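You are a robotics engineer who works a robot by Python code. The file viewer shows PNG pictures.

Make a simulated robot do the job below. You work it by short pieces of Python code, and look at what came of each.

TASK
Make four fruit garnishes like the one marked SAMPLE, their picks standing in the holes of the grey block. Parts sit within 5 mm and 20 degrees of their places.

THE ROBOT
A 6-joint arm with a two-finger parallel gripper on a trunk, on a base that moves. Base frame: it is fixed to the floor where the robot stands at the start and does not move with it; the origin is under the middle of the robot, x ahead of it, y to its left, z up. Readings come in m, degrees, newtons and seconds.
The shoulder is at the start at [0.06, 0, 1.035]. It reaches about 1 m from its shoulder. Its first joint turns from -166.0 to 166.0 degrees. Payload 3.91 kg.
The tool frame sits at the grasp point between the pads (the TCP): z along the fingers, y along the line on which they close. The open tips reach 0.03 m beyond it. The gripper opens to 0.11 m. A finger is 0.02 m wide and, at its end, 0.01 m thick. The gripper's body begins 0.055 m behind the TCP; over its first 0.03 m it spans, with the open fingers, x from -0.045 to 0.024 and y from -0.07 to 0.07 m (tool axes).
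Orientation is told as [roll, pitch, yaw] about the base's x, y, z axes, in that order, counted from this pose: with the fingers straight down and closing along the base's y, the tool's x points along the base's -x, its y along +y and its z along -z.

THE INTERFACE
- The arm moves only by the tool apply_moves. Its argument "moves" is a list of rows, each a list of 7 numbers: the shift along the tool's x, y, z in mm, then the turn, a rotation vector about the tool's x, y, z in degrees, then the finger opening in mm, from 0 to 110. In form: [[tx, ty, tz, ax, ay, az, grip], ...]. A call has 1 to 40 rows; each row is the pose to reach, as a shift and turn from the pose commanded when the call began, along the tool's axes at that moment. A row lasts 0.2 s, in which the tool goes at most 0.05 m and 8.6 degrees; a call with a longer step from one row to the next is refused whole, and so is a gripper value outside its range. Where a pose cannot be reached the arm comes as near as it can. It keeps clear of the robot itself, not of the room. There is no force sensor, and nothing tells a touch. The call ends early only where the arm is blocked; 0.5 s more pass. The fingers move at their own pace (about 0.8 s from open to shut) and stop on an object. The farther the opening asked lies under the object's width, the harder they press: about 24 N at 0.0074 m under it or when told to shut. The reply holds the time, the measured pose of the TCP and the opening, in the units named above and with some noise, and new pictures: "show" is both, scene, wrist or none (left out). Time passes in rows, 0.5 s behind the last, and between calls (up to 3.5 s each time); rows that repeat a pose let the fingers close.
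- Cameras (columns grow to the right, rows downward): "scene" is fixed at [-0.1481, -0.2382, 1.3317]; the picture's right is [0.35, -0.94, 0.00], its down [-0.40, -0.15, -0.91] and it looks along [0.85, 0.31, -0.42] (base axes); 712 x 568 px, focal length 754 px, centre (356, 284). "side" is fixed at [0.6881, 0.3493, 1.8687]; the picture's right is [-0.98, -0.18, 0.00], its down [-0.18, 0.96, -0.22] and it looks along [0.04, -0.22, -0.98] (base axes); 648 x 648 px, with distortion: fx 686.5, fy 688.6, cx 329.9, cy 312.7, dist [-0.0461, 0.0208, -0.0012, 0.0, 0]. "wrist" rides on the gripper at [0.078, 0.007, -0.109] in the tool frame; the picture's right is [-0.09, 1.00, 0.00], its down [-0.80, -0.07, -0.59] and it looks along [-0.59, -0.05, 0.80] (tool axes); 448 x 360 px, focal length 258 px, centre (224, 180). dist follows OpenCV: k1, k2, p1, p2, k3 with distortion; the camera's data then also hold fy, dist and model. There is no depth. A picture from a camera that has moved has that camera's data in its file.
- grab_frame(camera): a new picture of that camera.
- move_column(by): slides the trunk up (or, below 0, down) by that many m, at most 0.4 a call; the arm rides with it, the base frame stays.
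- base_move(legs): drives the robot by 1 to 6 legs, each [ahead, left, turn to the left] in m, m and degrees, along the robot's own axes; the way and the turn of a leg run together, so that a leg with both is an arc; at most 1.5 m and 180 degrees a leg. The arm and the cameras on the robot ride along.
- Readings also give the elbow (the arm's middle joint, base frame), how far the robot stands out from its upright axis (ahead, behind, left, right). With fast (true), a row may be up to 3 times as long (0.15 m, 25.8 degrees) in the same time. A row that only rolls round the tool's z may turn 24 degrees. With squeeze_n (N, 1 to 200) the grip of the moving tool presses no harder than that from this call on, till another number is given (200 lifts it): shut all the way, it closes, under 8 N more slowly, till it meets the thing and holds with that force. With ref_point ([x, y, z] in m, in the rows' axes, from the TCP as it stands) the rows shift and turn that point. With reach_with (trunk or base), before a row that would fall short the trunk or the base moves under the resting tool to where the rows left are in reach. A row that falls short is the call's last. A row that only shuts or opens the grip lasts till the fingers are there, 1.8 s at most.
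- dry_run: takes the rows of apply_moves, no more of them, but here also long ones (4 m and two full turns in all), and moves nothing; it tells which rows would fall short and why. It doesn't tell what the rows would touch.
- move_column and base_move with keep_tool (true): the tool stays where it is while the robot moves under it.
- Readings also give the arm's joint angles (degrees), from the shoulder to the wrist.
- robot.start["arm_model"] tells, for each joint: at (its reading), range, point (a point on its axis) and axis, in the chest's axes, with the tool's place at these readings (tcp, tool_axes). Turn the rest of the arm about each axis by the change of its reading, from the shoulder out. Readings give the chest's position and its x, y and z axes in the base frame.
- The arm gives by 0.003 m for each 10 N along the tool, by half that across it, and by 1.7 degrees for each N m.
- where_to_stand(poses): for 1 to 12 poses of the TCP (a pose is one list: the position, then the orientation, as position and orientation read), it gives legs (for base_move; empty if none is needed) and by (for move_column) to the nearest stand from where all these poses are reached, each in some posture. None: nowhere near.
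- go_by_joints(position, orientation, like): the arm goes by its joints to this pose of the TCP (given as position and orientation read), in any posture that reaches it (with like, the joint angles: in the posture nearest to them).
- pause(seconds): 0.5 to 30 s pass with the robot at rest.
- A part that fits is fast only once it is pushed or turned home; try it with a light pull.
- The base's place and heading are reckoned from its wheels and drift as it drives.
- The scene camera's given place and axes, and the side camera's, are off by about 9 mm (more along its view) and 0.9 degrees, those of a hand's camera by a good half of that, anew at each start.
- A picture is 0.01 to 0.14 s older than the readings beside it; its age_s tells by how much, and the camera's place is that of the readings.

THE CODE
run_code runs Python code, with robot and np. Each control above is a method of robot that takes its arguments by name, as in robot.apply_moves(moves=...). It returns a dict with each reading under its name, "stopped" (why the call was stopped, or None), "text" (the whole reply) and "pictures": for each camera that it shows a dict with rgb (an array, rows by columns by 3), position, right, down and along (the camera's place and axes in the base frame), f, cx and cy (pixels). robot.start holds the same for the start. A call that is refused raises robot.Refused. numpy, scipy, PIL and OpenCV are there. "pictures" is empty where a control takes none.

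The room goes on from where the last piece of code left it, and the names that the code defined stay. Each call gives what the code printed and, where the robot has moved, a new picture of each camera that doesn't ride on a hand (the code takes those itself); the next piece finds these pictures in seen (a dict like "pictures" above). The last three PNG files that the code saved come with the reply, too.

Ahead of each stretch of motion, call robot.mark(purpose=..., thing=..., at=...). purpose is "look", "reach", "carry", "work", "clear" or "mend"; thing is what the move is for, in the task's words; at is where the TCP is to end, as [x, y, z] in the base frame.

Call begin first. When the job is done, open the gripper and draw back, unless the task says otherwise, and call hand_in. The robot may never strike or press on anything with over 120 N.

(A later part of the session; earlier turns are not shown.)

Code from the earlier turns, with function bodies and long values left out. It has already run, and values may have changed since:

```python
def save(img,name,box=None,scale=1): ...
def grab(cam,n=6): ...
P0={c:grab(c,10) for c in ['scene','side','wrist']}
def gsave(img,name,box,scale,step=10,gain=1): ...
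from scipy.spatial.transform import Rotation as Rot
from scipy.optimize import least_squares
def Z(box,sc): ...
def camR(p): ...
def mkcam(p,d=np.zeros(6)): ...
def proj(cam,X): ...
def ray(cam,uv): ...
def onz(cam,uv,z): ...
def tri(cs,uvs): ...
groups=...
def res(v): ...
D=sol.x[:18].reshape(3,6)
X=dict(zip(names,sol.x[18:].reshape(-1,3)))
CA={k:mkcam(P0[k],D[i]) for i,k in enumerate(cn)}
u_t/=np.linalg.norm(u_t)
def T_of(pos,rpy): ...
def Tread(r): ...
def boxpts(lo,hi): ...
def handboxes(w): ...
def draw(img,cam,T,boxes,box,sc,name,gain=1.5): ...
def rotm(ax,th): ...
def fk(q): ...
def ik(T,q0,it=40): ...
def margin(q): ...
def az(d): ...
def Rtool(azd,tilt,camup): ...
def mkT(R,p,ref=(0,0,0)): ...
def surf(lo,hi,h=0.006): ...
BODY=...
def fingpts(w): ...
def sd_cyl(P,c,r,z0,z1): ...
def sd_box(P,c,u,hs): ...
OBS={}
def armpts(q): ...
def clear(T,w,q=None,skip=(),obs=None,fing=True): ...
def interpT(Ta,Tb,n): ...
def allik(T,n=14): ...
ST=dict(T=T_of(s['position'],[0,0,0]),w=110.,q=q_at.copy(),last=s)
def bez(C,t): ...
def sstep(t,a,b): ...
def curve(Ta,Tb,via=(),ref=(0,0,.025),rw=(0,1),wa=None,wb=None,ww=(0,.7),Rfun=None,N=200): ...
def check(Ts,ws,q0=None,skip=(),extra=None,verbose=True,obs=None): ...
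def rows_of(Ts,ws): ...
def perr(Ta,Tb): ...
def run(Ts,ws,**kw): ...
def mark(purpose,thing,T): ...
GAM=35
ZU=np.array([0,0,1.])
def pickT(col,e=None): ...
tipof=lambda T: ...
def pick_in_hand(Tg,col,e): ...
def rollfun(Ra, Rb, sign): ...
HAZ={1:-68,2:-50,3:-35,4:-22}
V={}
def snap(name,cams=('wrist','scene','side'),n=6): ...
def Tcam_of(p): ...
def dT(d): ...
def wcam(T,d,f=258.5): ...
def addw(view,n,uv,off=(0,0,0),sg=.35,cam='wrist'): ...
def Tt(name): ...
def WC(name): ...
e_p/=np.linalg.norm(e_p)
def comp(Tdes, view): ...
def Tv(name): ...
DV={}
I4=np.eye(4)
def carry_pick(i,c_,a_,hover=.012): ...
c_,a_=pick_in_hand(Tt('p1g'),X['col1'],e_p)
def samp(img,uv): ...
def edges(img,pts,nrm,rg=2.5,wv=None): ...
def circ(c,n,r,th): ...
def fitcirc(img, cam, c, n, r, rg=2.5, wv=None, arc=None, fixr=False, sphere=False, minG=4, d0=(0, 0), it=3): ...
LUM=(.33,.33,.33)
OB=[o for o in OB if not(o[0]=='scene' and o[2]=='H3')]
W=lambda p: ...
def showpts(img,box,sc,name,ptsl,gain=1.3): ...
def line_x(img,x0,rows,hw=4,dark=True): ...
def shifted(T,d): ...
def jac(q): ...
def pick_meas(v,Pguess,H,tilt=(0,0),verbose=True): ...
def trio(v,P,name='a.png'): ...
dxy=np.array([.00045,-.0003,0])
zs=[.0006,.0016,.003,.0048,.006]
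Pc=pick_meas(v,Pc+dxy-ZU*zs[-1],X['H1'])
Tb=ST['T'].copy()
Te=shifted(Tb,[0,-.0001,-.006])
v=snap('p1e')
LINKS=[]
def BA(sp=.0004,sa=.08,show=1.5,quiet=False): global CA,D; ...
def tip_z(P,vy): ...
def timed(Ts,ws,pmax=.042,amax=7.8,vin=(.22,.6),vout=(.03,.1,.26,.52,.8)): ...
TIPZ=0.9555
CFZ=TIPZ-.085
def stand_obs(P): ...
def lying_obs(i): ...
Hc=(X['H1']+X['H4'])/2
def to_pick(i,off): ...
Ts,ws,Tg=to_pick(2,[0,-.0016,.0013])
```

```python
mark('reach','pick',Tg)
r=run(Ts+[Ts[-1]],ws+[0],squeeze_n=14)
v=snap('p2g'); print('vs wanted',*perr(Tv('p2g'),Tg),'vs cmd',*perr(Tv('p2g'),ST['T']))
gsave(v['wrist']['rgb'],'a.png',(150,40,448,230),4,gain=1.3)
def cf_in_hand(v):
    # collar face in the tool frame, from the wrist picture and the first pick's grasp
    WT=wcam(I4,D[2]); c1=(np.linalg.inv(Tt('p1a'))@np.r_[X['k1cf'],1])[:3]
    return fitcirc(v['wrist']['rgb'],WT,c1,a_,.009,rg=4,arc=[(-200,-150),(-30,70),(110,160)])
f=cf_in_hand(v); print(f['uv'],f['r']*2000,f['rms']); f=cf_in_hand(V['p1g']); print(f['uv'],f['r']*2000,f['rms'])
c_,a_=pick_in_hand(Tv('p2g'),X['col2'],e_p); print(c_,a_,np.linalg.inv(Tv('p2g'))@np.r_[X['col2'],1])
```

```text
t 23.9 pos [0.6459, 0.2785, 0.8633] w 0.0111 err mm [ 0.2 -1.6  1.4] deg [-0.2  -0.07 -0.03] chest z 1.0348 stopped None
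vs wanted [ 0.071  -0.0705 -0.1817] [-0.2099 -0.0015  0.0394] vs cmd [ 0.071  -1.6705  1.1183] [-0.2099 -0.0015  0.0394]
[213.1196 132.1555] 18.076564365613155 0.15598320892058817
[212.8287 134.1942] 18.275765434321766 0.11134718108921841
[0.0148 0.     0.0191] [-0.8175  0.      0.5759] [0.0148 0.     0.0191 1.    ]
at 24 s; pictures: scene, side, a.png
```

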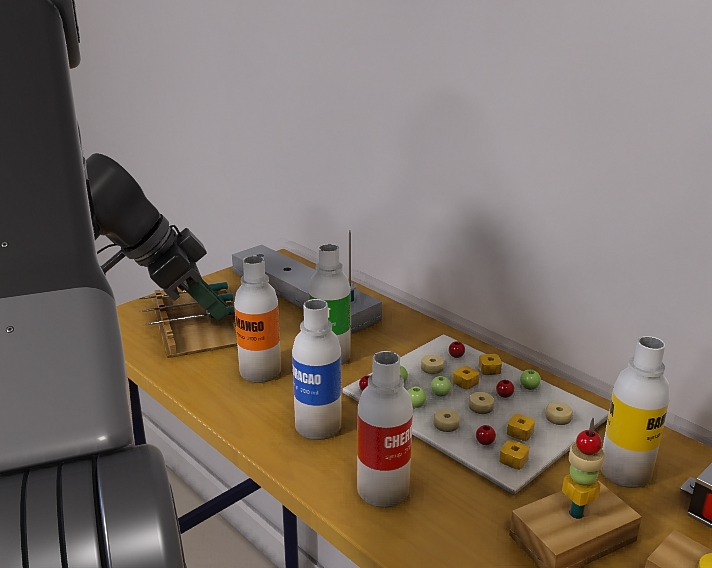

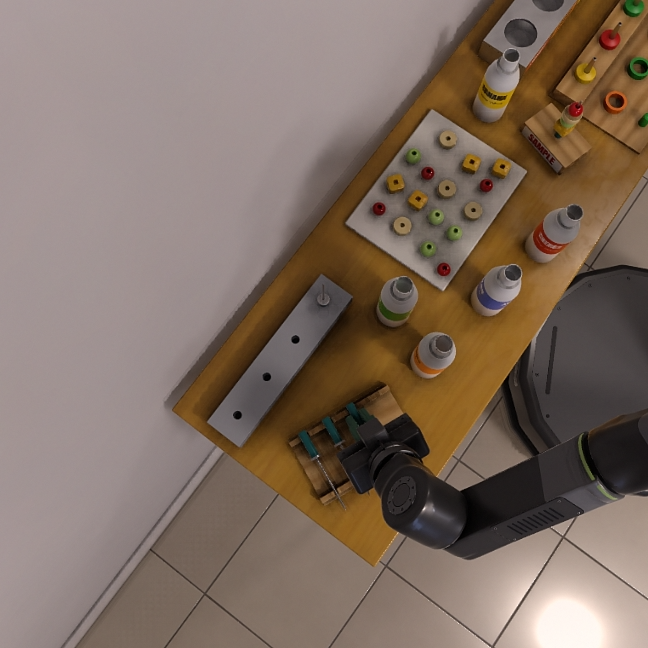

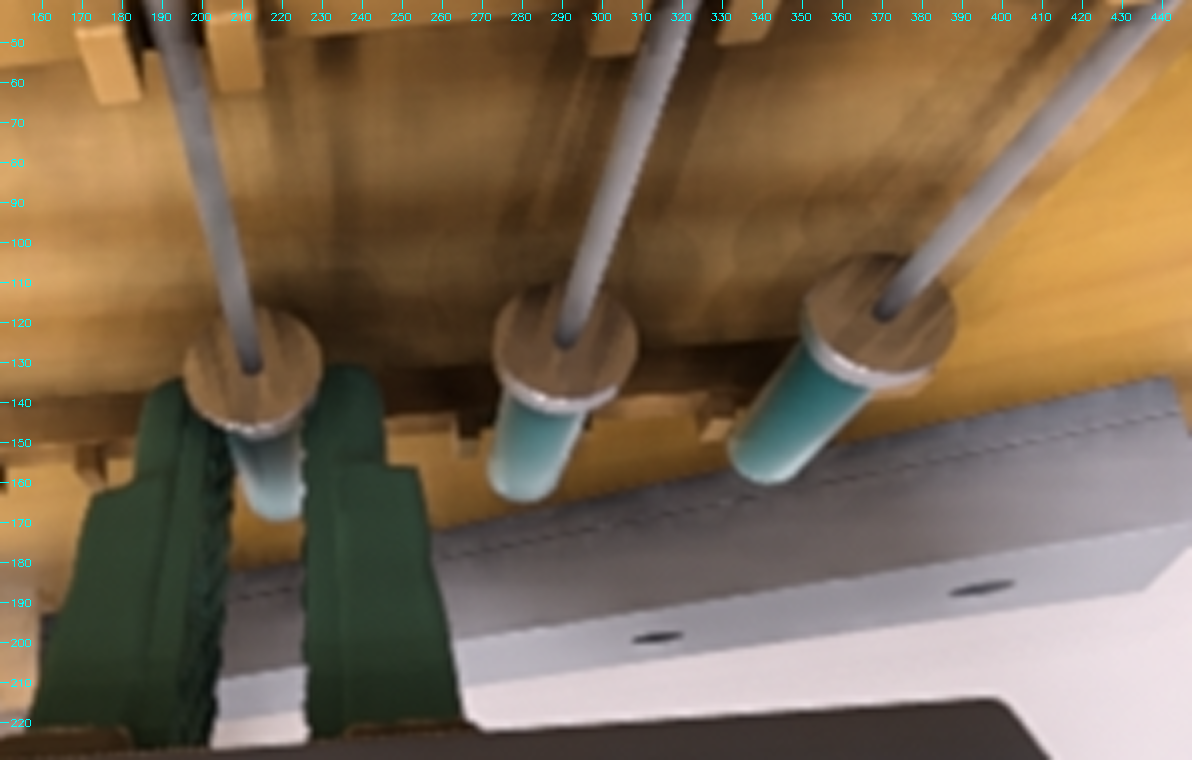

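```python
def held_pick(view,i):
    c_,a_=pick_in_hand(Tv(view),X[f'col{i}'],e_p); WT=wcam(I4,D[2]); uv=cf_in_hand(V[view])['uv']
    c1=(np.linalg.inv(Tt('p1a'))@np.r_[X['k1cf'],1])[:3]; bias=cf_in_hand(V['p1a'])['uv']-proj(WT,c1)
    dr=ray(WT,uv-bias); cf=c_-a_*.0015; cf2=WT['t']+dr*((cf-WT['t'])@dr); print('cf shift mm',((cf2-cf)*1000).round(2)); cf2[1]=0
    return cf2+a_*.0015,a_
def carry_pick(i,c_,a_,hover,off):
    endp=c_+a_*.0415; held=np.array([c_+a_*t for t in np.linspace(-.087,.042,30)])
    R=Rtool(HAZ[i],90-GAM,True); R=Rot.align_vectors([[0,0,-1.]],[R@a_])[0].as_matrix()@R
    R=Rot.from_rotvec(np.radians([.1,-.15,-.15])).as_matrix()@R
    Tp=mkT(R,X[f'H{i}']+ZU*hover-np.array(off),endp); Tg=ST['T']; p0=Tg[:3,:3]@c_+Tg[:3,3]; H=X[f'H{i}']
    Ts,ws=timed(*curve(Tg,Tp,via=[p0+ZU*.07,p0+ZU*.14,H+ZU*.13-az(HAZ[i])*.04,H+ZU*.09],ref=c_,rw=(.08,.86),Rfun=rollfun(Tg[:3,:3],Tp[:3,:3],-1)))
    OBS.pop(f'lie{i}',None)
    ck=check(Ts,[11]*len(Ts),extra=held,skip=['table','block'])
    Td=[T for A,B in zip([Tg]+Ts[:-1],Ts) for T in interpT(A,B,3)]; PP=np.vstack([BODY,fingpts(.011),held])
    for n in OBS:
        ds=[OBS[n](PP@T[:3,:3].T+T[:3,3]).min()*1000 for T in Td]
        if min(ds)<40: print(' ',n,round(min(ds),1),np.argmin(ds)//3,end=';')
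    print(); return Ts,ws,Tp,ck
c_,a_=held_pick('p2g',2)
Ts,ws,Tp,ck=carry_pick(2,c_,a_,.005,[.0004,-.0014,.0003])
assert ck['held'][0]>15 and ck['clear'][0]>10 and ck['jm']>10
mark('carry','pick',shifted(Tp,-ZU*.016))
r=run(Ts,ws)
v=snap('p2a'); print('vs cmd',*perr(Tv('p2a'),ST['T']))
T=Tv('p2a'); Pc=T[:3,:3]@(c_-a_*.0015)+T[:3,3]; print(Pc,X['H2'],proj(CA['side'],Pc),proj(CA['scene'],Pc),proj(CA['scene'],Pc+ZU*.085))
trio(v,Pc); gsave(v['wrist']['rgb'],'b.png',(0,0,448,260),3,step=20); gsave(v['scene']['rgb'],'c.png',(270,185,370,300),8,gain=1.3)
```

```text
cf shift mm [0.28 0.03 0.14]
rows 29 clear (16.0, 'lie3', 0) held (30.8, 'lie3', 0) jmargin 48 sv 0.094 dq 8.6 qend [-31.  69.  62. -66.  62. -58.]
  table 16.6 0;  block 3.7 28;  lie3 15.0 0;
t 30.0 pos [0.7517, 0.1859, 0.8937] w 0.011 err mm [-0.6 -2.1  0.7] deg [-0.12 -0.24 -0.14] chest z 1.0348 stopped None
vs cmd [ 0.1096 -2.23    0.5292] [-0.1371 -0.2714 -0.096 ]
[0.768  0.167  0.8964] [0.7684 0.168  0.848 ] [294.4449 332.6492] [317.033  254.1095] [315.8519 198.5228]
at 30 s; pictures: scene, side, a.png, b.png, c.png
```

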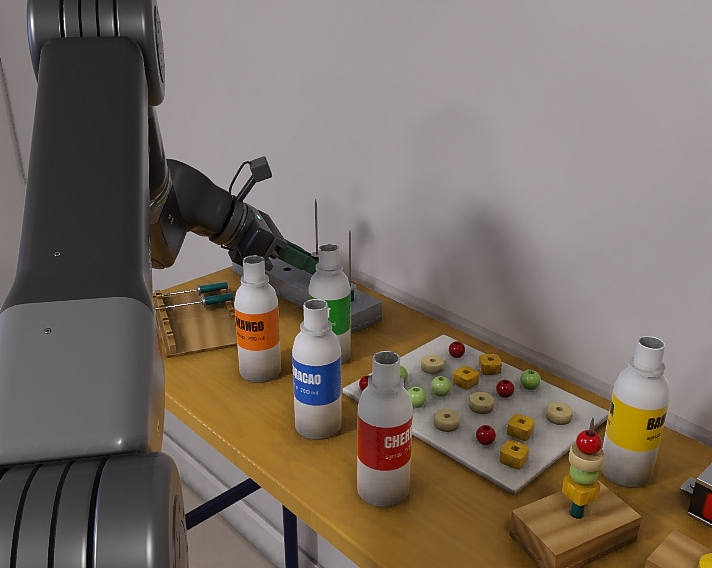

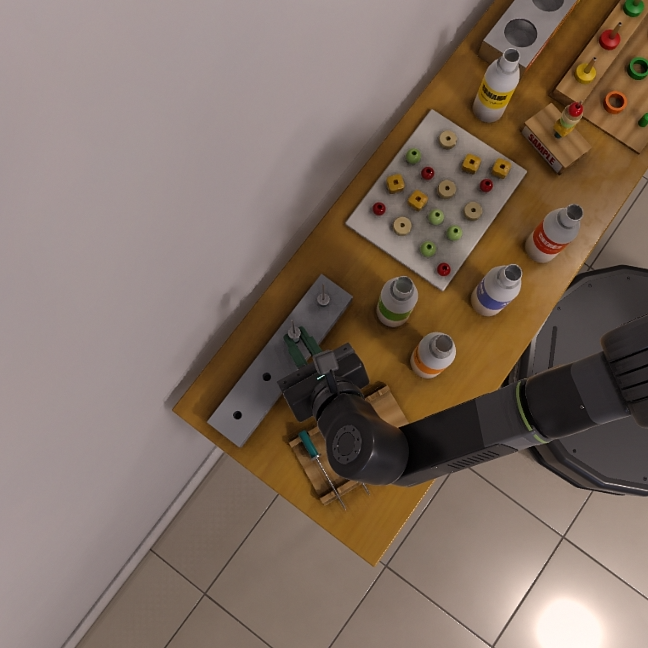

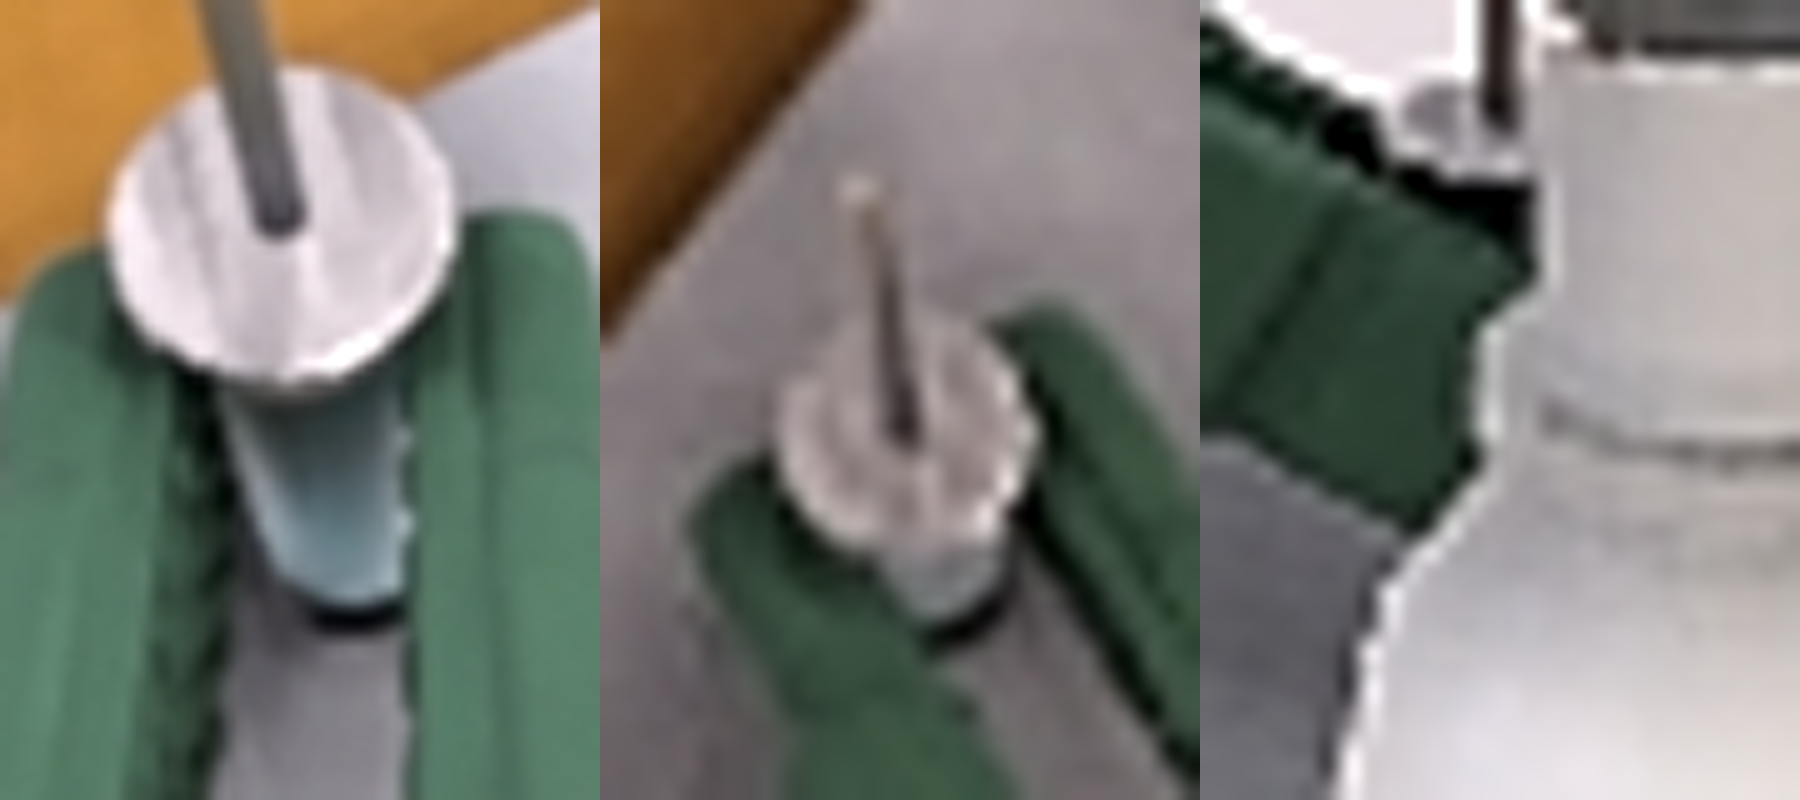

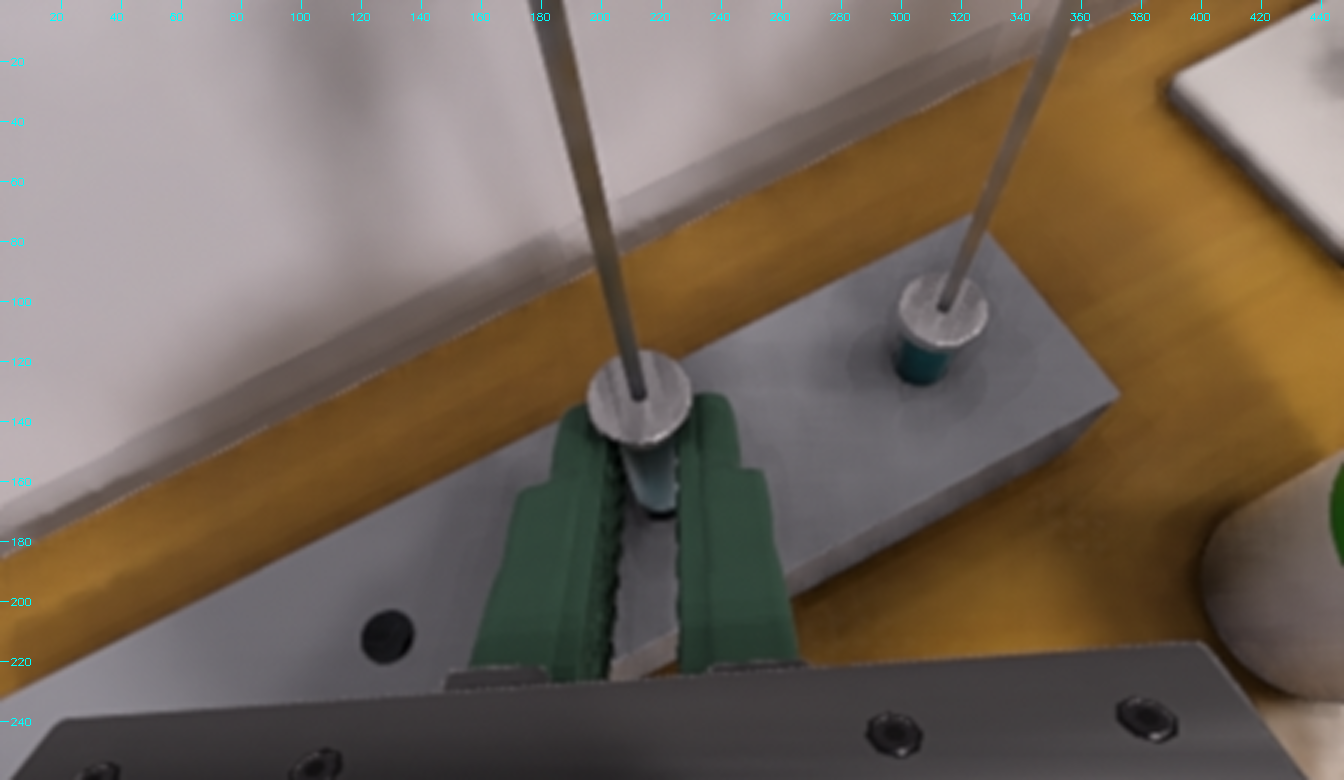

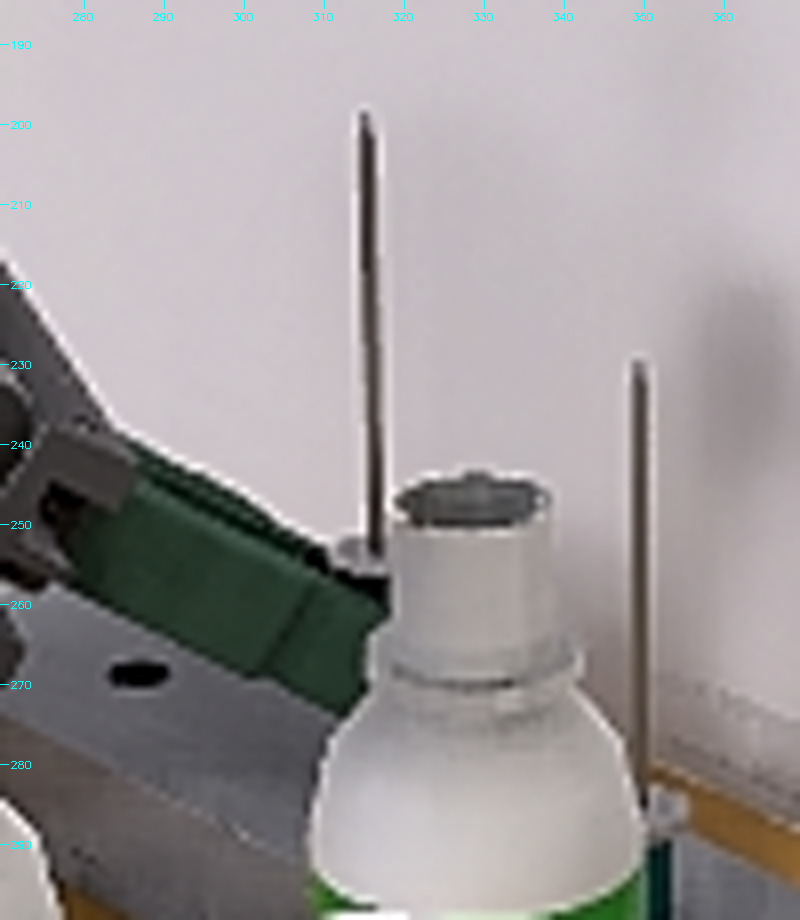

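```python
def scene_shaft(v,Pc,ymax=None,L=.085):
    u0=proj(CA['scene'],Pc); u1=proj(CA['scene'],Pc+ZU*L); im=v['scene']['rgb']
    rows=np.arange(int(u1[1])+6,int(min(u0[1]-4,ymax or 999)))
    lx=np.array([line_x(im,np.interp(y,[u1[1],u0[1]],[u1[0],u0[0]]),[y],5)[0] for y in rows]); pf=np.polyfit(rows+.5,lx,1)
    m=np.abs(np.polyval(pf,rows+.5)-lx)<.4; pf=np.polyfit(rows[m]+.5,lx[m],1)
    ys=np.arange(int(u1[1])-6,int(u1[1])+10); dk=[]
    for y in ys:
        x0=int(round(np.polyval(pf,y+.5))); Lm=im[y,x0-5:x0+5].mean(1); dk.append(np.maximum(np.linspace(Lm[0],Lm[-1],10)-Lm,0).sum())
    dk=np.array(dk)/np.mean(dk[-3:]); k=np.argmax(dk>.3); yt=ys[k]+.5-(dk[k]-.3)/(dk[k]-dk[k-1])-.6
    return pf,yt
print('ref tips',scene_shaft(V['p1a'],X['k1cf'])[1],scene_shaft(V['p2a'],np.r_[X['H1'][:2],CFZ],265)[1])
def measure_pick(view,gview,i,Pc,ymax=None,holes=(),extra=()):
    v=V[view]; im=v['wrist']['rgb']; C=WC(view); n=f'k{i}cf'; nt=f'k{i}tip'
    X[n]=Pc.copy(); X[nt]=Pc+ZU*.085
    for hn in holes:
        f=fitcirc(im,C,X[hn],ZU,.0063,wv=LUM,rg=3.5); print(hn,f['uv'],round(f['r']*2000,2),round(f['rms'],2)); addw(view,hn,f['uv'],sg=.15)
    for hn,uv,sg in extra: addw(view,hn,uv,sg=sg)
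    fc=cf_in_hand(v); addw(view,n,fc['uv']+[.1,-.1],sg=.25); print('collar wrist',fc['uv'],'at grasp',cf_in_hand(V[gview])['uv'])
    fs=fitcirc(v['side']['rgb'],CA['side'],Pc,ZU,.009,rg=1.8,wv=(-.5,0,-.5),arc=[(-50,200)]); addw(view,n,fs['uv']+[0,-.1],sg=.15,cam='side'); print('collar side',fs['uv'],round(fs['r']*2000,2),round(fs['rms'],2))
    pf,yt=scene_shaft(v,Pc,ymax); yc=proj(CA['scene'],np.r_[Pc[:2],tip_z(Pc,yt)-.085])[1]
    addw(view,n,(np.polyval(pf,yc),yc),sg=.2,cam='scene'); print('scene tip',np.polyval(pf,yt),yt,'tilt px',np.polyval(pf,yt)-np.polyval(pf,yc)-(proj(CA['scene'],Pc+ZU*.085)-proj(CA['scene'],Pc))[0])
    BA(quiet=True)
    T=Tt(view); ax=T[:3,:3]@a_; end=X[n]+ax*.043; H=X[f'H{i}']; C=WC(view)
    print('cf',X[n],'axis',ax,'END - HOLE mm',((end-H)*1000).round(2),'cf in tool',(np.linalg.inv(T)@np.r_[X[n],1])[:3],c_-a_*.0015)
    fe=fitcirc(im,C,end,ZU,.006,arc=[(50,150)],fixr=True,rg=1.5); print('end seen - model px',fe['d'])
    fh=fitcirc(im,C,H,ZU,.0063,arc=[(60,130)],fixr=True,wv=LUM,rg=1.5); print('hole seen - model px',None if fh is None else fh['d'])
    print('fit vs cmd',*perr(T,v['Tc']))
    return end-H
c3=Z((0,0),3)
off=measure_pick('p2a','p2g',2,Pc,242,['H3'],[('B2',c3(1121,395),.6)])
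```

```text
ref tips 203.8945361642167 229.5992946267128
H3 [129.2145 212.2721] 12.29 0.09
collar wrist [213.155  132.1304] at grasp [213.121  132.1713]
collar side [294.305  332.8001] 18.26 0.13
scene tip 315.6207926141489 198.62778502106667 tilt px -0.4546149063636449
cost 68.1 n 212
[[-0.9  -3.55 -3.53 -0.86 -0.28 -0.36]
 [ 2.   -0.43  6.31  0.26  0.23 -0.08]
 [ 4.45 -1.6   3.73 -0.37 -0.09  0.2 ]]
cf [0.7683 0.1668 0.8957] axis [ 0.0071 -0.0002 -1.    ] END - HOLE mm [-0.   -0.83  4.82] cf in tool [0.0158 0.     0.0194] [0.0163 0.     0.0184]
end seen - model px [-0.0834  0.2135]
hole seen - model px [-0.0837 -0.2417]
fit vs cmd [ 0.0238 -1.9645  0.8045] [-0.111  -0.2584 -0.0917]
at 30 s; pictures: none, as the robot has not moved
```

```python
def feed(view,new,i,off,depth=.0045):
    Tb=ST['T'].copy(); dxy=np.r_[-off[:2],0]; h=off[2]
    zs=[z for z in (h-.003,h-.0012,h+.0003,h+.002,h+depth-.0008,h+depth) if z>.0003]
    r=run([shifted(Tb,dxy-ZU*z) for z in zs],[0]*len(zs))
    v=snap(new); Pc=X[f'k{i}cf']+dxy-ZU*zs[-1]
    pf,yt=scene_shaft(v,Pc,242 if i==2 else YMAX); pf0,yt0=scene_shaft(V[view],X[f'k{i}cf'],242 if i==2 else YMAX)
    print('tip went down mm',round((tip_z(Pc,yt0)-tip_z(Pc,yt))*1000,1),'asked',round(zs[-1]*1000,1),'collar in hand',cf_in_hand(v)['uv'],cf_in_hand(V[view])['uv'])
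    print('collar - hole (side)',((onz(CA['side'],fitcirc(v['side']['rgb'],CA['side'],Pc,ZU,.009,rg=1.8,wv=(-.5,0,-.5),arc=[(-50,200)])['uv']+[0,-.1],X[f'k{i}cf'][2]+tip_z(Pc,yt)-tip_z(Pc,yt0))-X[f'H{i}'])*1000).round(2))
    trio(v,Pc); return v
YMAX=None
v=feed('p2a','p2b',2,off)
```

```text
t 31.3 pos [0.7522, 0.1886, 0.8846] w 0.011 err mm [-0.1 -0.3  0.9] deg [-0.12 -0.24 -0.14] chest z 1.0348 stopped None
tip went down mm 8.7 asked 9.3 collar in hand [213.1659 132.0928] [213.1556 132.1268]
collar - hole (side) [-0.51  0.41 39.1 ]
at 31 s; pictures: scene, side, a.png
```

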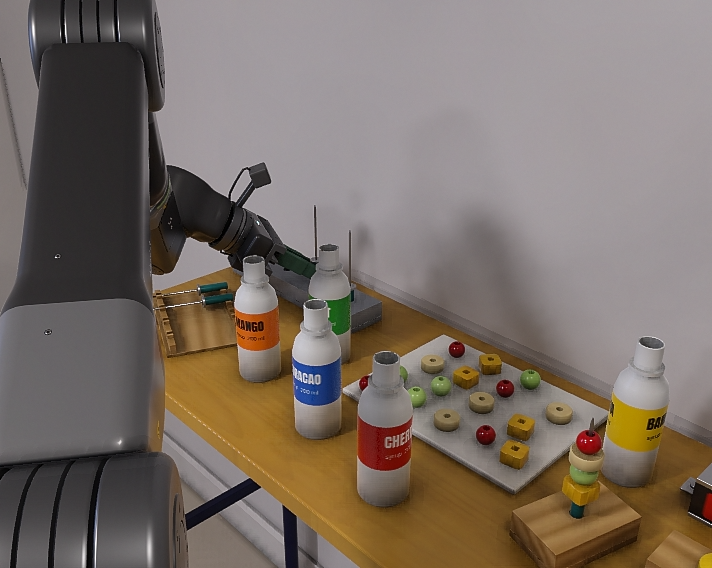

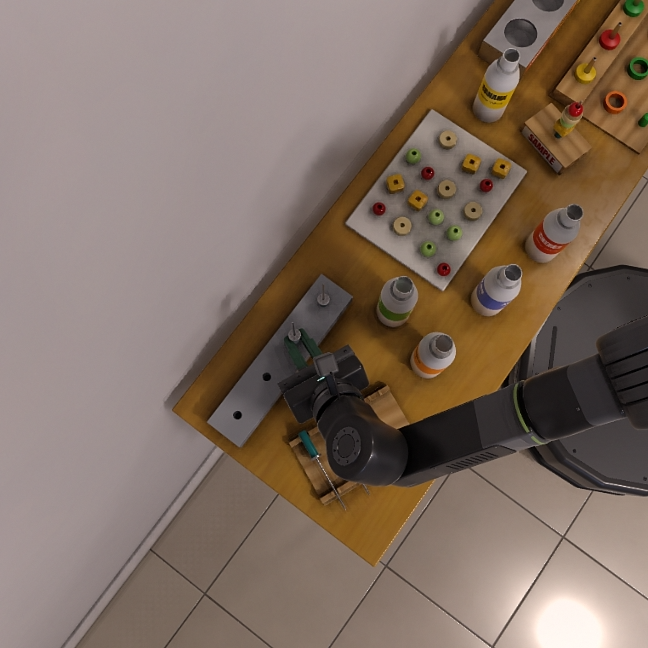

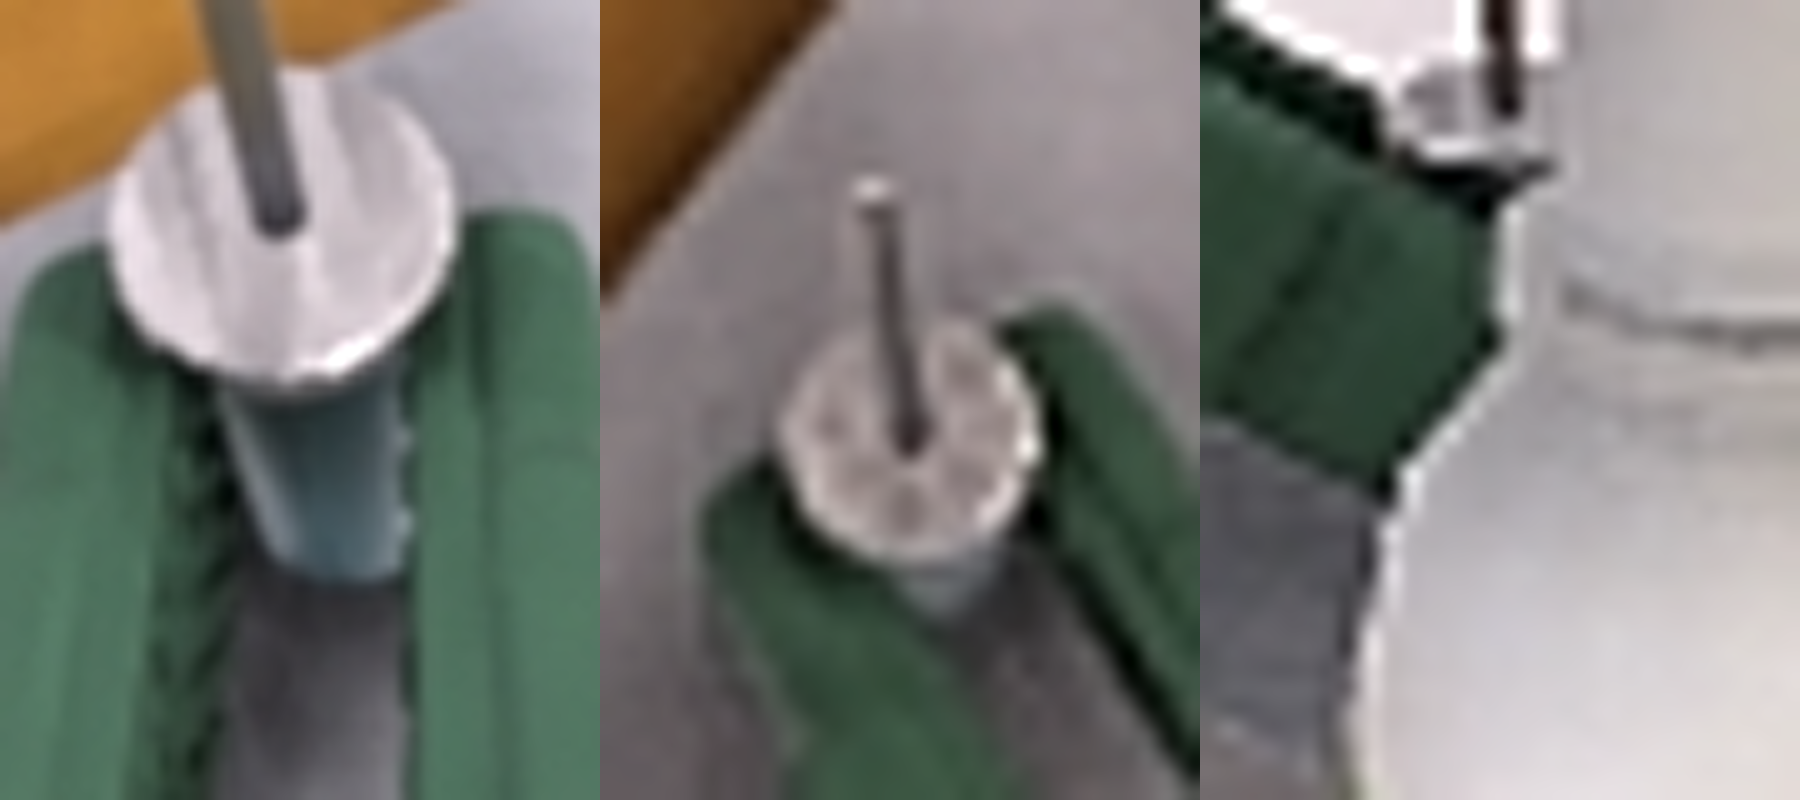

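```python
def seat(i,name,dz=.007):
    Tb=ST['T'].copy(); Te=shifted(Tb,[0,0,-dz])
    r=run([shifted(Tb,[0,0,-dz*.65]),Te,Te],[0,0,28])
    v=snap(name); H=X[f'H{i}']; pf,yt=scene_shaft(v,np.r_[H[:2],CFZ],242 if i==2 else YMAX); z=tip_z(H,yt); print('tip z',round(z,4),'over block',round((z-H[2])*1000,1))
    OBS[f'stand{i}']=stand_obs(H.copy()); return z
z=seat(2,'p2e'); assert abs(z-.955)<.0025
Ts,ws,Tg=to_pick(3,[0,-.0016,.0013])
ck=check(Ts,ws,skip=['lie3','lie4','block','stand2','table']); assert ck['clear'][0]>15
mark('reach','pick',Tg)
r=run(Ts+[Ts[-1]],ws+[0],squeeze_n=14)
v=snap('p3g'); print('vs wanted',*perr(Tv('p3g'),Tg),'vs cmd',*perr(Tv('p3g'),ST['T']))
gsave(v['wrist']['rgb'],'a.png',(150,40,448,230),3,gain=1.3)
c_,a_=held_pick('p3g',3); print(c_,a_)
Ts,ws,Tp,ck=carry_pick(3,c_,a_,.0045,[.0001,-.0018,.0006])
```

```text
t 32.4 pos [0.7516, 0.1883, 0.8771] w 0.0282 err mm [-0.7 -0.6  0.4] deg [-0.15 -0.19 -0.02] chest z 1.0348 stopped None
tip z 0.9541 over block 106.3
rows 29 clear (4.4, 'lie3', 28) held (999, '') jmargin 47 sv 0.094 dq 7.8 qend [-40.  67.  58. -41.  61. 112.]
  block 4.3 0;  lie3 4.4 28;  lie4 6.3 28;  stand2 3.9 0;
rows 29 clear (43.7, 'stand1', 0) held (999, '') jmargin 47 sv 0.094 dq 7.8 qend [-40.  67.  58. -41.  61. 112.]
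t 40.0 pos [0.6762, 0.3061, 0.8628] w 0.0109 err mm [-0.  -0.1  1.4] deg [-0.02 -0.13  0.18] chest z 1.0348 stopped None
vs wanted [-0.3105  0.4633 -0.5659] [-0.0036 -0.0939  0.1042] vs cmd [-0.3105 -1.1367  0.7341] [-0.0036 -0.0939  0.1042]
cf shift mm [ 0.1  -0.18  0.03]
[0.0141 0.     0.0192] [-0.8185  0.      0.5745]
rows 31 clear (15.8, 'lie4', 0) held (30.7, 'lie4', 0) jmargin 48 sv 0.081 dq 8.0 qend [-32.  70.  59. -72.  53. -64.]
  table 16.1 0;  block 2.7 30;  lie4 14.8 0;
at 40 s; pictures: scene, side, a.png
```

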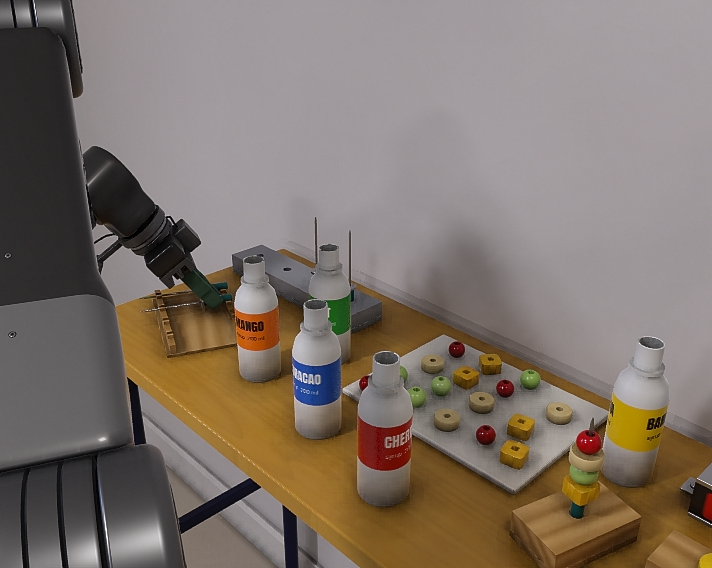

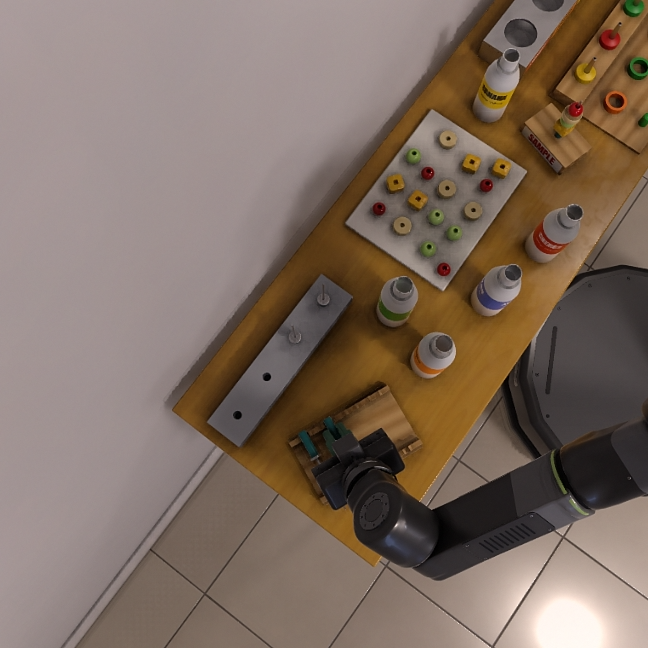

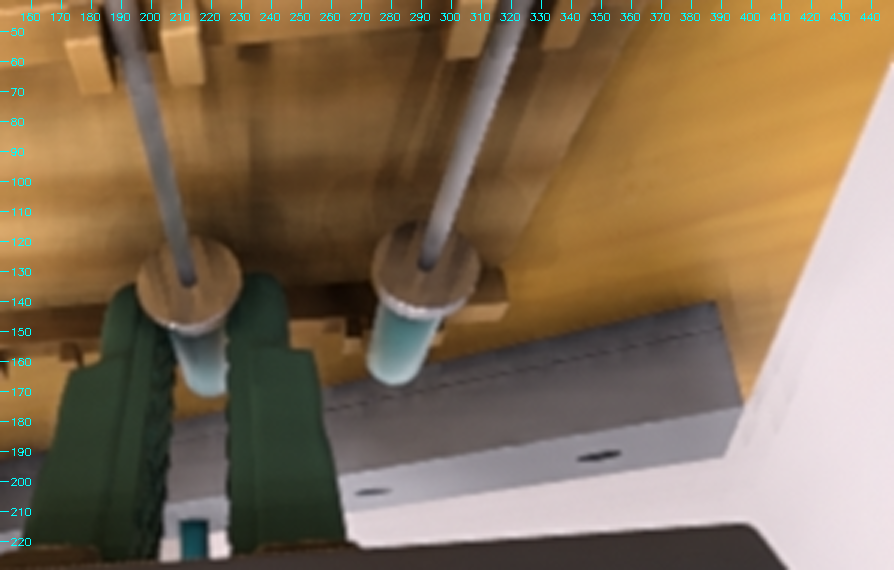

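```python
Ts,ws,Tp,ck=carry_pick(3,c_,a_,.005,[.0001,-.0015,.0006])
mark('carry','pick',shifted(Tp,-ZU*.016))
r=run(Ts,ws)
v=snap('p3a'); print('vs cmd',*perr(Tv('p3a'),ST['T']))
T=Tv('p3a'); Pc=T[:3,:3]@(c_-a_*.0015)+T[:3,3]
trio(v,Pc); gsave(v['wrist']['rgb'],'b.png',(0,0,448,260),3,step=20)
off=measure_pick('p3a','p3g',3,Pc,None,['H4'])
```

```text
rows 31 clear (15.8, 'lie4', 0) held (30.7, 'lie4', 0) jmargin 48 sv 0.081 dq 8.0 qend [-32.  70.  59. -72.  53. -64.]
  table 16.1 0;  block 3.2 30;  lie4 14.8 0;
t 46.5 pos [0.7793, 0.2453, 0.8951] w 0.011 err mm [-0.4 -0.7  1.9] deg [-0.14  0.1  -0.05] chest z 1.0348 stopped None
vs cmd [-0.1552 -0.8166  1.5824] [-0.1378  0.0667 -0.0083]
H4 [123.241  188.4616] 12.35 0.09
collar wrist [212.8726 132.6526] at grasp [212.9367 133.961 ]
collar side [264.2845 372.2889] 18.27 0.14
scene tip 285.90393809498426 185.7376436084509 tilt px 1.8735083731089048
cost 70.1 n 217
[[-0.55 -3.3  -3.59 -0.83 -0.31 -0.36]
 [ 2.14 -0.49  5.5   0.25  0.22 -0.09]
 [ 4.35 -1.6   3.58 -0.39 -0.05  0.2 ]]
cf [0.7988 0.231  0.8977] axis [ 0.0011 -0.0011 -1.    ] END - HOLE mm [-0.58 -0.22  6.72] cf in tool [ 0.0163 -0.      0.0177] [0.0153 0.     0.0184]
end seen - model px [0.045  1.5455]
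hole seen - model px [0.2395 0.2014]
fit vs cmd [-0.3827 -1.3195  1.36  ] [-0.1648  0.088  -0.0108]
at 47 s; pictures: scene, side, a.png, b.png
```

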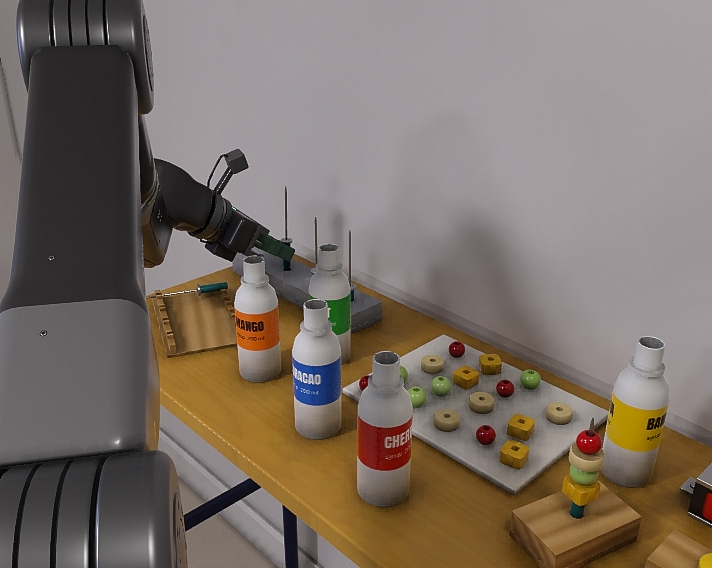

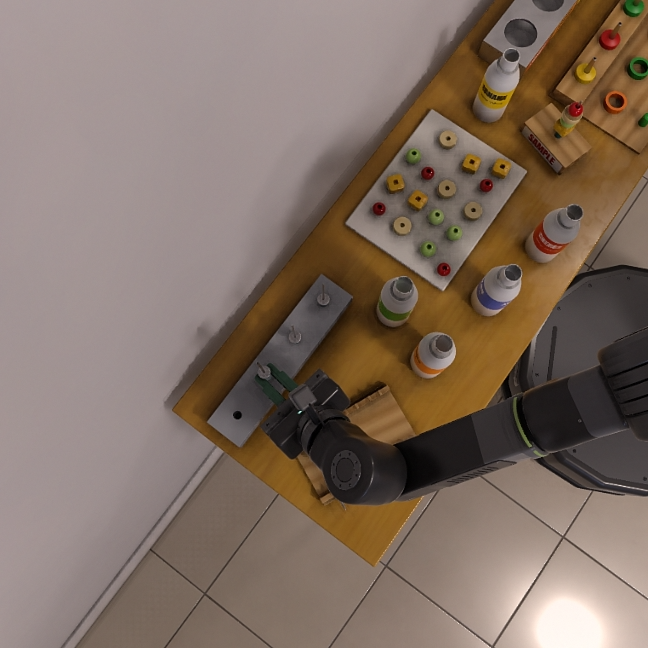

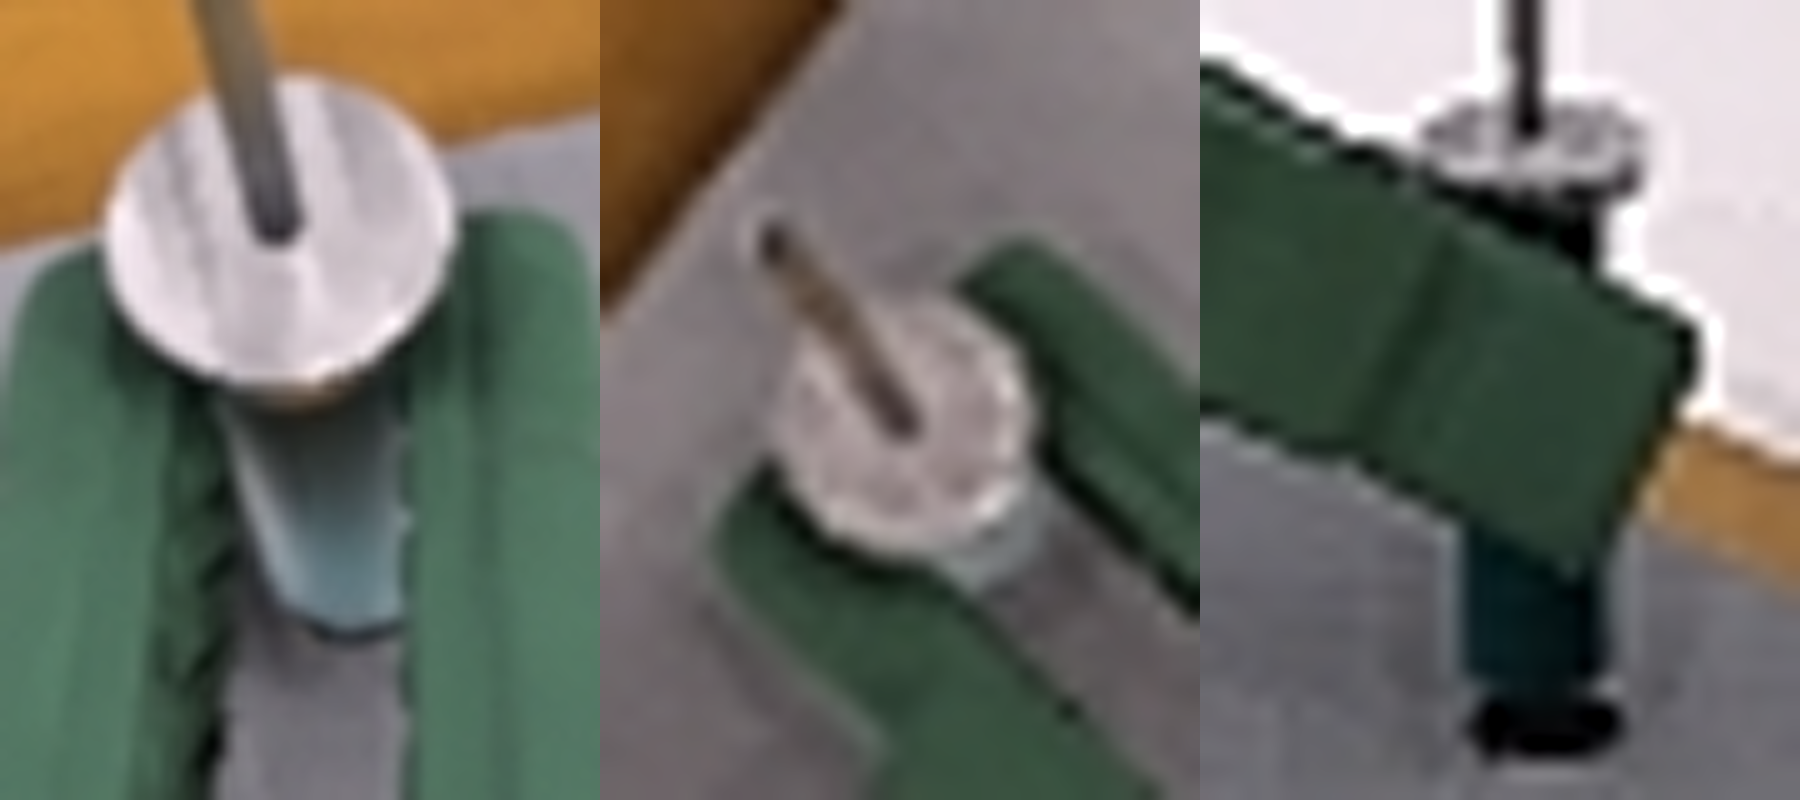

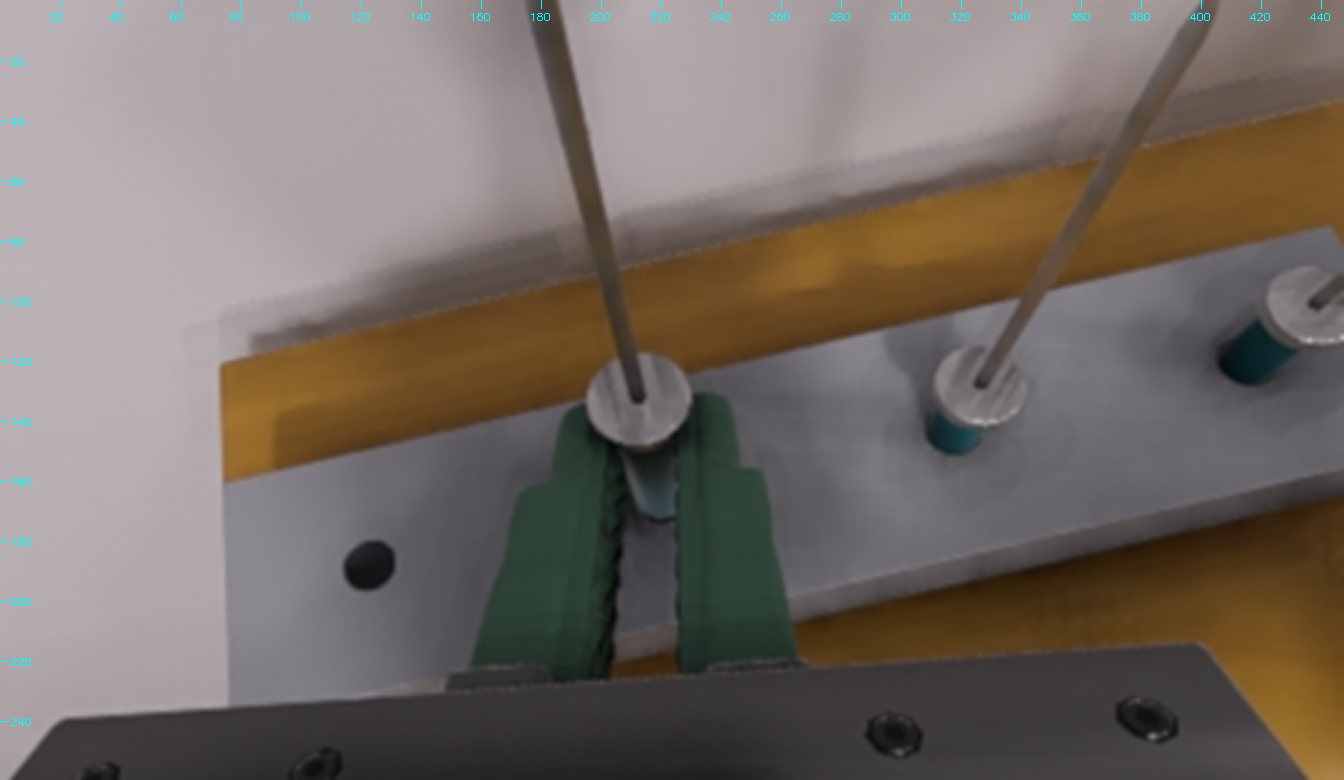

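```python
def fit_axis(view,i,ymax=None):
    v=V[view]; T=Tt(view); C=WC(view); cf=X[f'k{i}cf']; H=X[f'H{i}']; ax0=T[:3,:3]@a_; yv=T[:3,1]
    pf,yt=scene_shaft(v,cf,ymax)
    def tiltres(th):
        ax=rotm(yv,th)@ax0; u=proj(CA['scene'],np.array([cf,cf-ax*.08])); return (u[1,0]-np.polyval(pf,u[1,1]))-(u[0,0]-np.polyval(pf,u[0,1]))
    th1=least_squares(lambda x:tiltres(x[0]),[0.]).x[0]
    ax=rotm(yv,th1)@ax0; fe=fitcirc(v['wrist']['rgb'],C,cf+ax*.043,ZU,.006,arc=[(50,150)],fixr=True,rg=1.5)
    dv=(proj(C,cf+rotm(yv,th1+.01)@ax0*.043)-proj(C,cf+ax*.043))[1]/.01; th2=th1+(fe['d'][1]-.2)/dv
    print('lean deg: scene',round(np.degrees(th1),2),'wrist',round(np.degrees(th2),2),'end d',fe['d'])
    ax=rotm(yv,.65*th1+.35*th2)@ax0; end=cf+ax*.043; print('axis',ax,'END - HOLE',((end-H)*1000).round(2))
    fh=fitcirc(v['wrist']['rgb'],C,H,ZU,.0063,arc=[(60,130)],fixr=True,wv=LUM,rg=1.5); print('hole d',None if fh is None else fh['d'])
    return ax,end
ax,end=fit_axis('p3a',3)
print(proj(CA['side'],X['k3cf']-ax*.084), 'seen tip about',(249+172/20,351+238/20))
print('scene end',proj(CA['scene'],end),'hole',proj(CA['scene'],X['H3']))
im=V['p3a']['scene']['rgb']
for y in range(260,272): print(y,np.round(im[y,279:295].mean(1)).astype(int))
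```

```text
lean deg: scene -2.19 wrist -1.27 end d [-0.0737 -0.7403]
axis [-0.0256  0.0176 -0.9995] END - HOLE [-1.72  0.59  6.74]
hole d [0.2395 0.2014]
[257.152  361.7258] seen tip about (257.6, 362.9)
scene end [286.4703 265.5909] hole [287.4584 269.1957]
260 [63 61 60 72 22 13 12 23 28 31 27 40 80 74 73 73]
261 [67 65 62 67 24 13 13 11 11 32 18 53 78 71 68 69]
262 [62 59 61 69 23 16 17 14  9  6  8 51 78 72 72 72]
263 [65 61 60 66 24 15 14 11 10  9  7 50 76 70 68 69]
264 [60 58 58 65 25 17 15 12 11  8  8 44 74 66 66 67]
265 [58 55 57 64 26 17 16 13 11 10  8 39 72 66 63 66]
266 [57 54 55 62 30 15 14 13  9  9  7 50 67 64 63 71]
267 [65 56 55 58 58 30 16 13 10 16 37 80 68 61 58 71]
268 [66 61 63 67 52  1  4  7  7  6  3 13 64 62 69 73]
269 [64 60 60 65 28  0  3  5  5  6  3  6 53 66 67 71]
270 [64 63 59 62 60 13 21  4  4  3 17 44 65 69 70 71]
271 [68 68 61 68 70 59 76 78 78 77 71 73 66 68 70 70]
at 47 s; pictures: none, as the robot has not moved
```

```python
v=feed('p3a','p3b',3,np.array([-.0009,.00025,.0063]))
```

```text
t 47.9 pos [0.7814, 0.2451, 0.8834] w 0.011 err mm [ 0.8 -0.7  1. ] deg [-0.1  -0.05  0.01] chest z 1.0348 stopped None
tip went down mm 10.8 asked 10.8 collar in hand [212.9179 132.6589] [212.8713 132.6533]
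collar - hole (side) [ 0.76 -0.15 38.95]
at 48 s; pictures: scene, side, a.png
```

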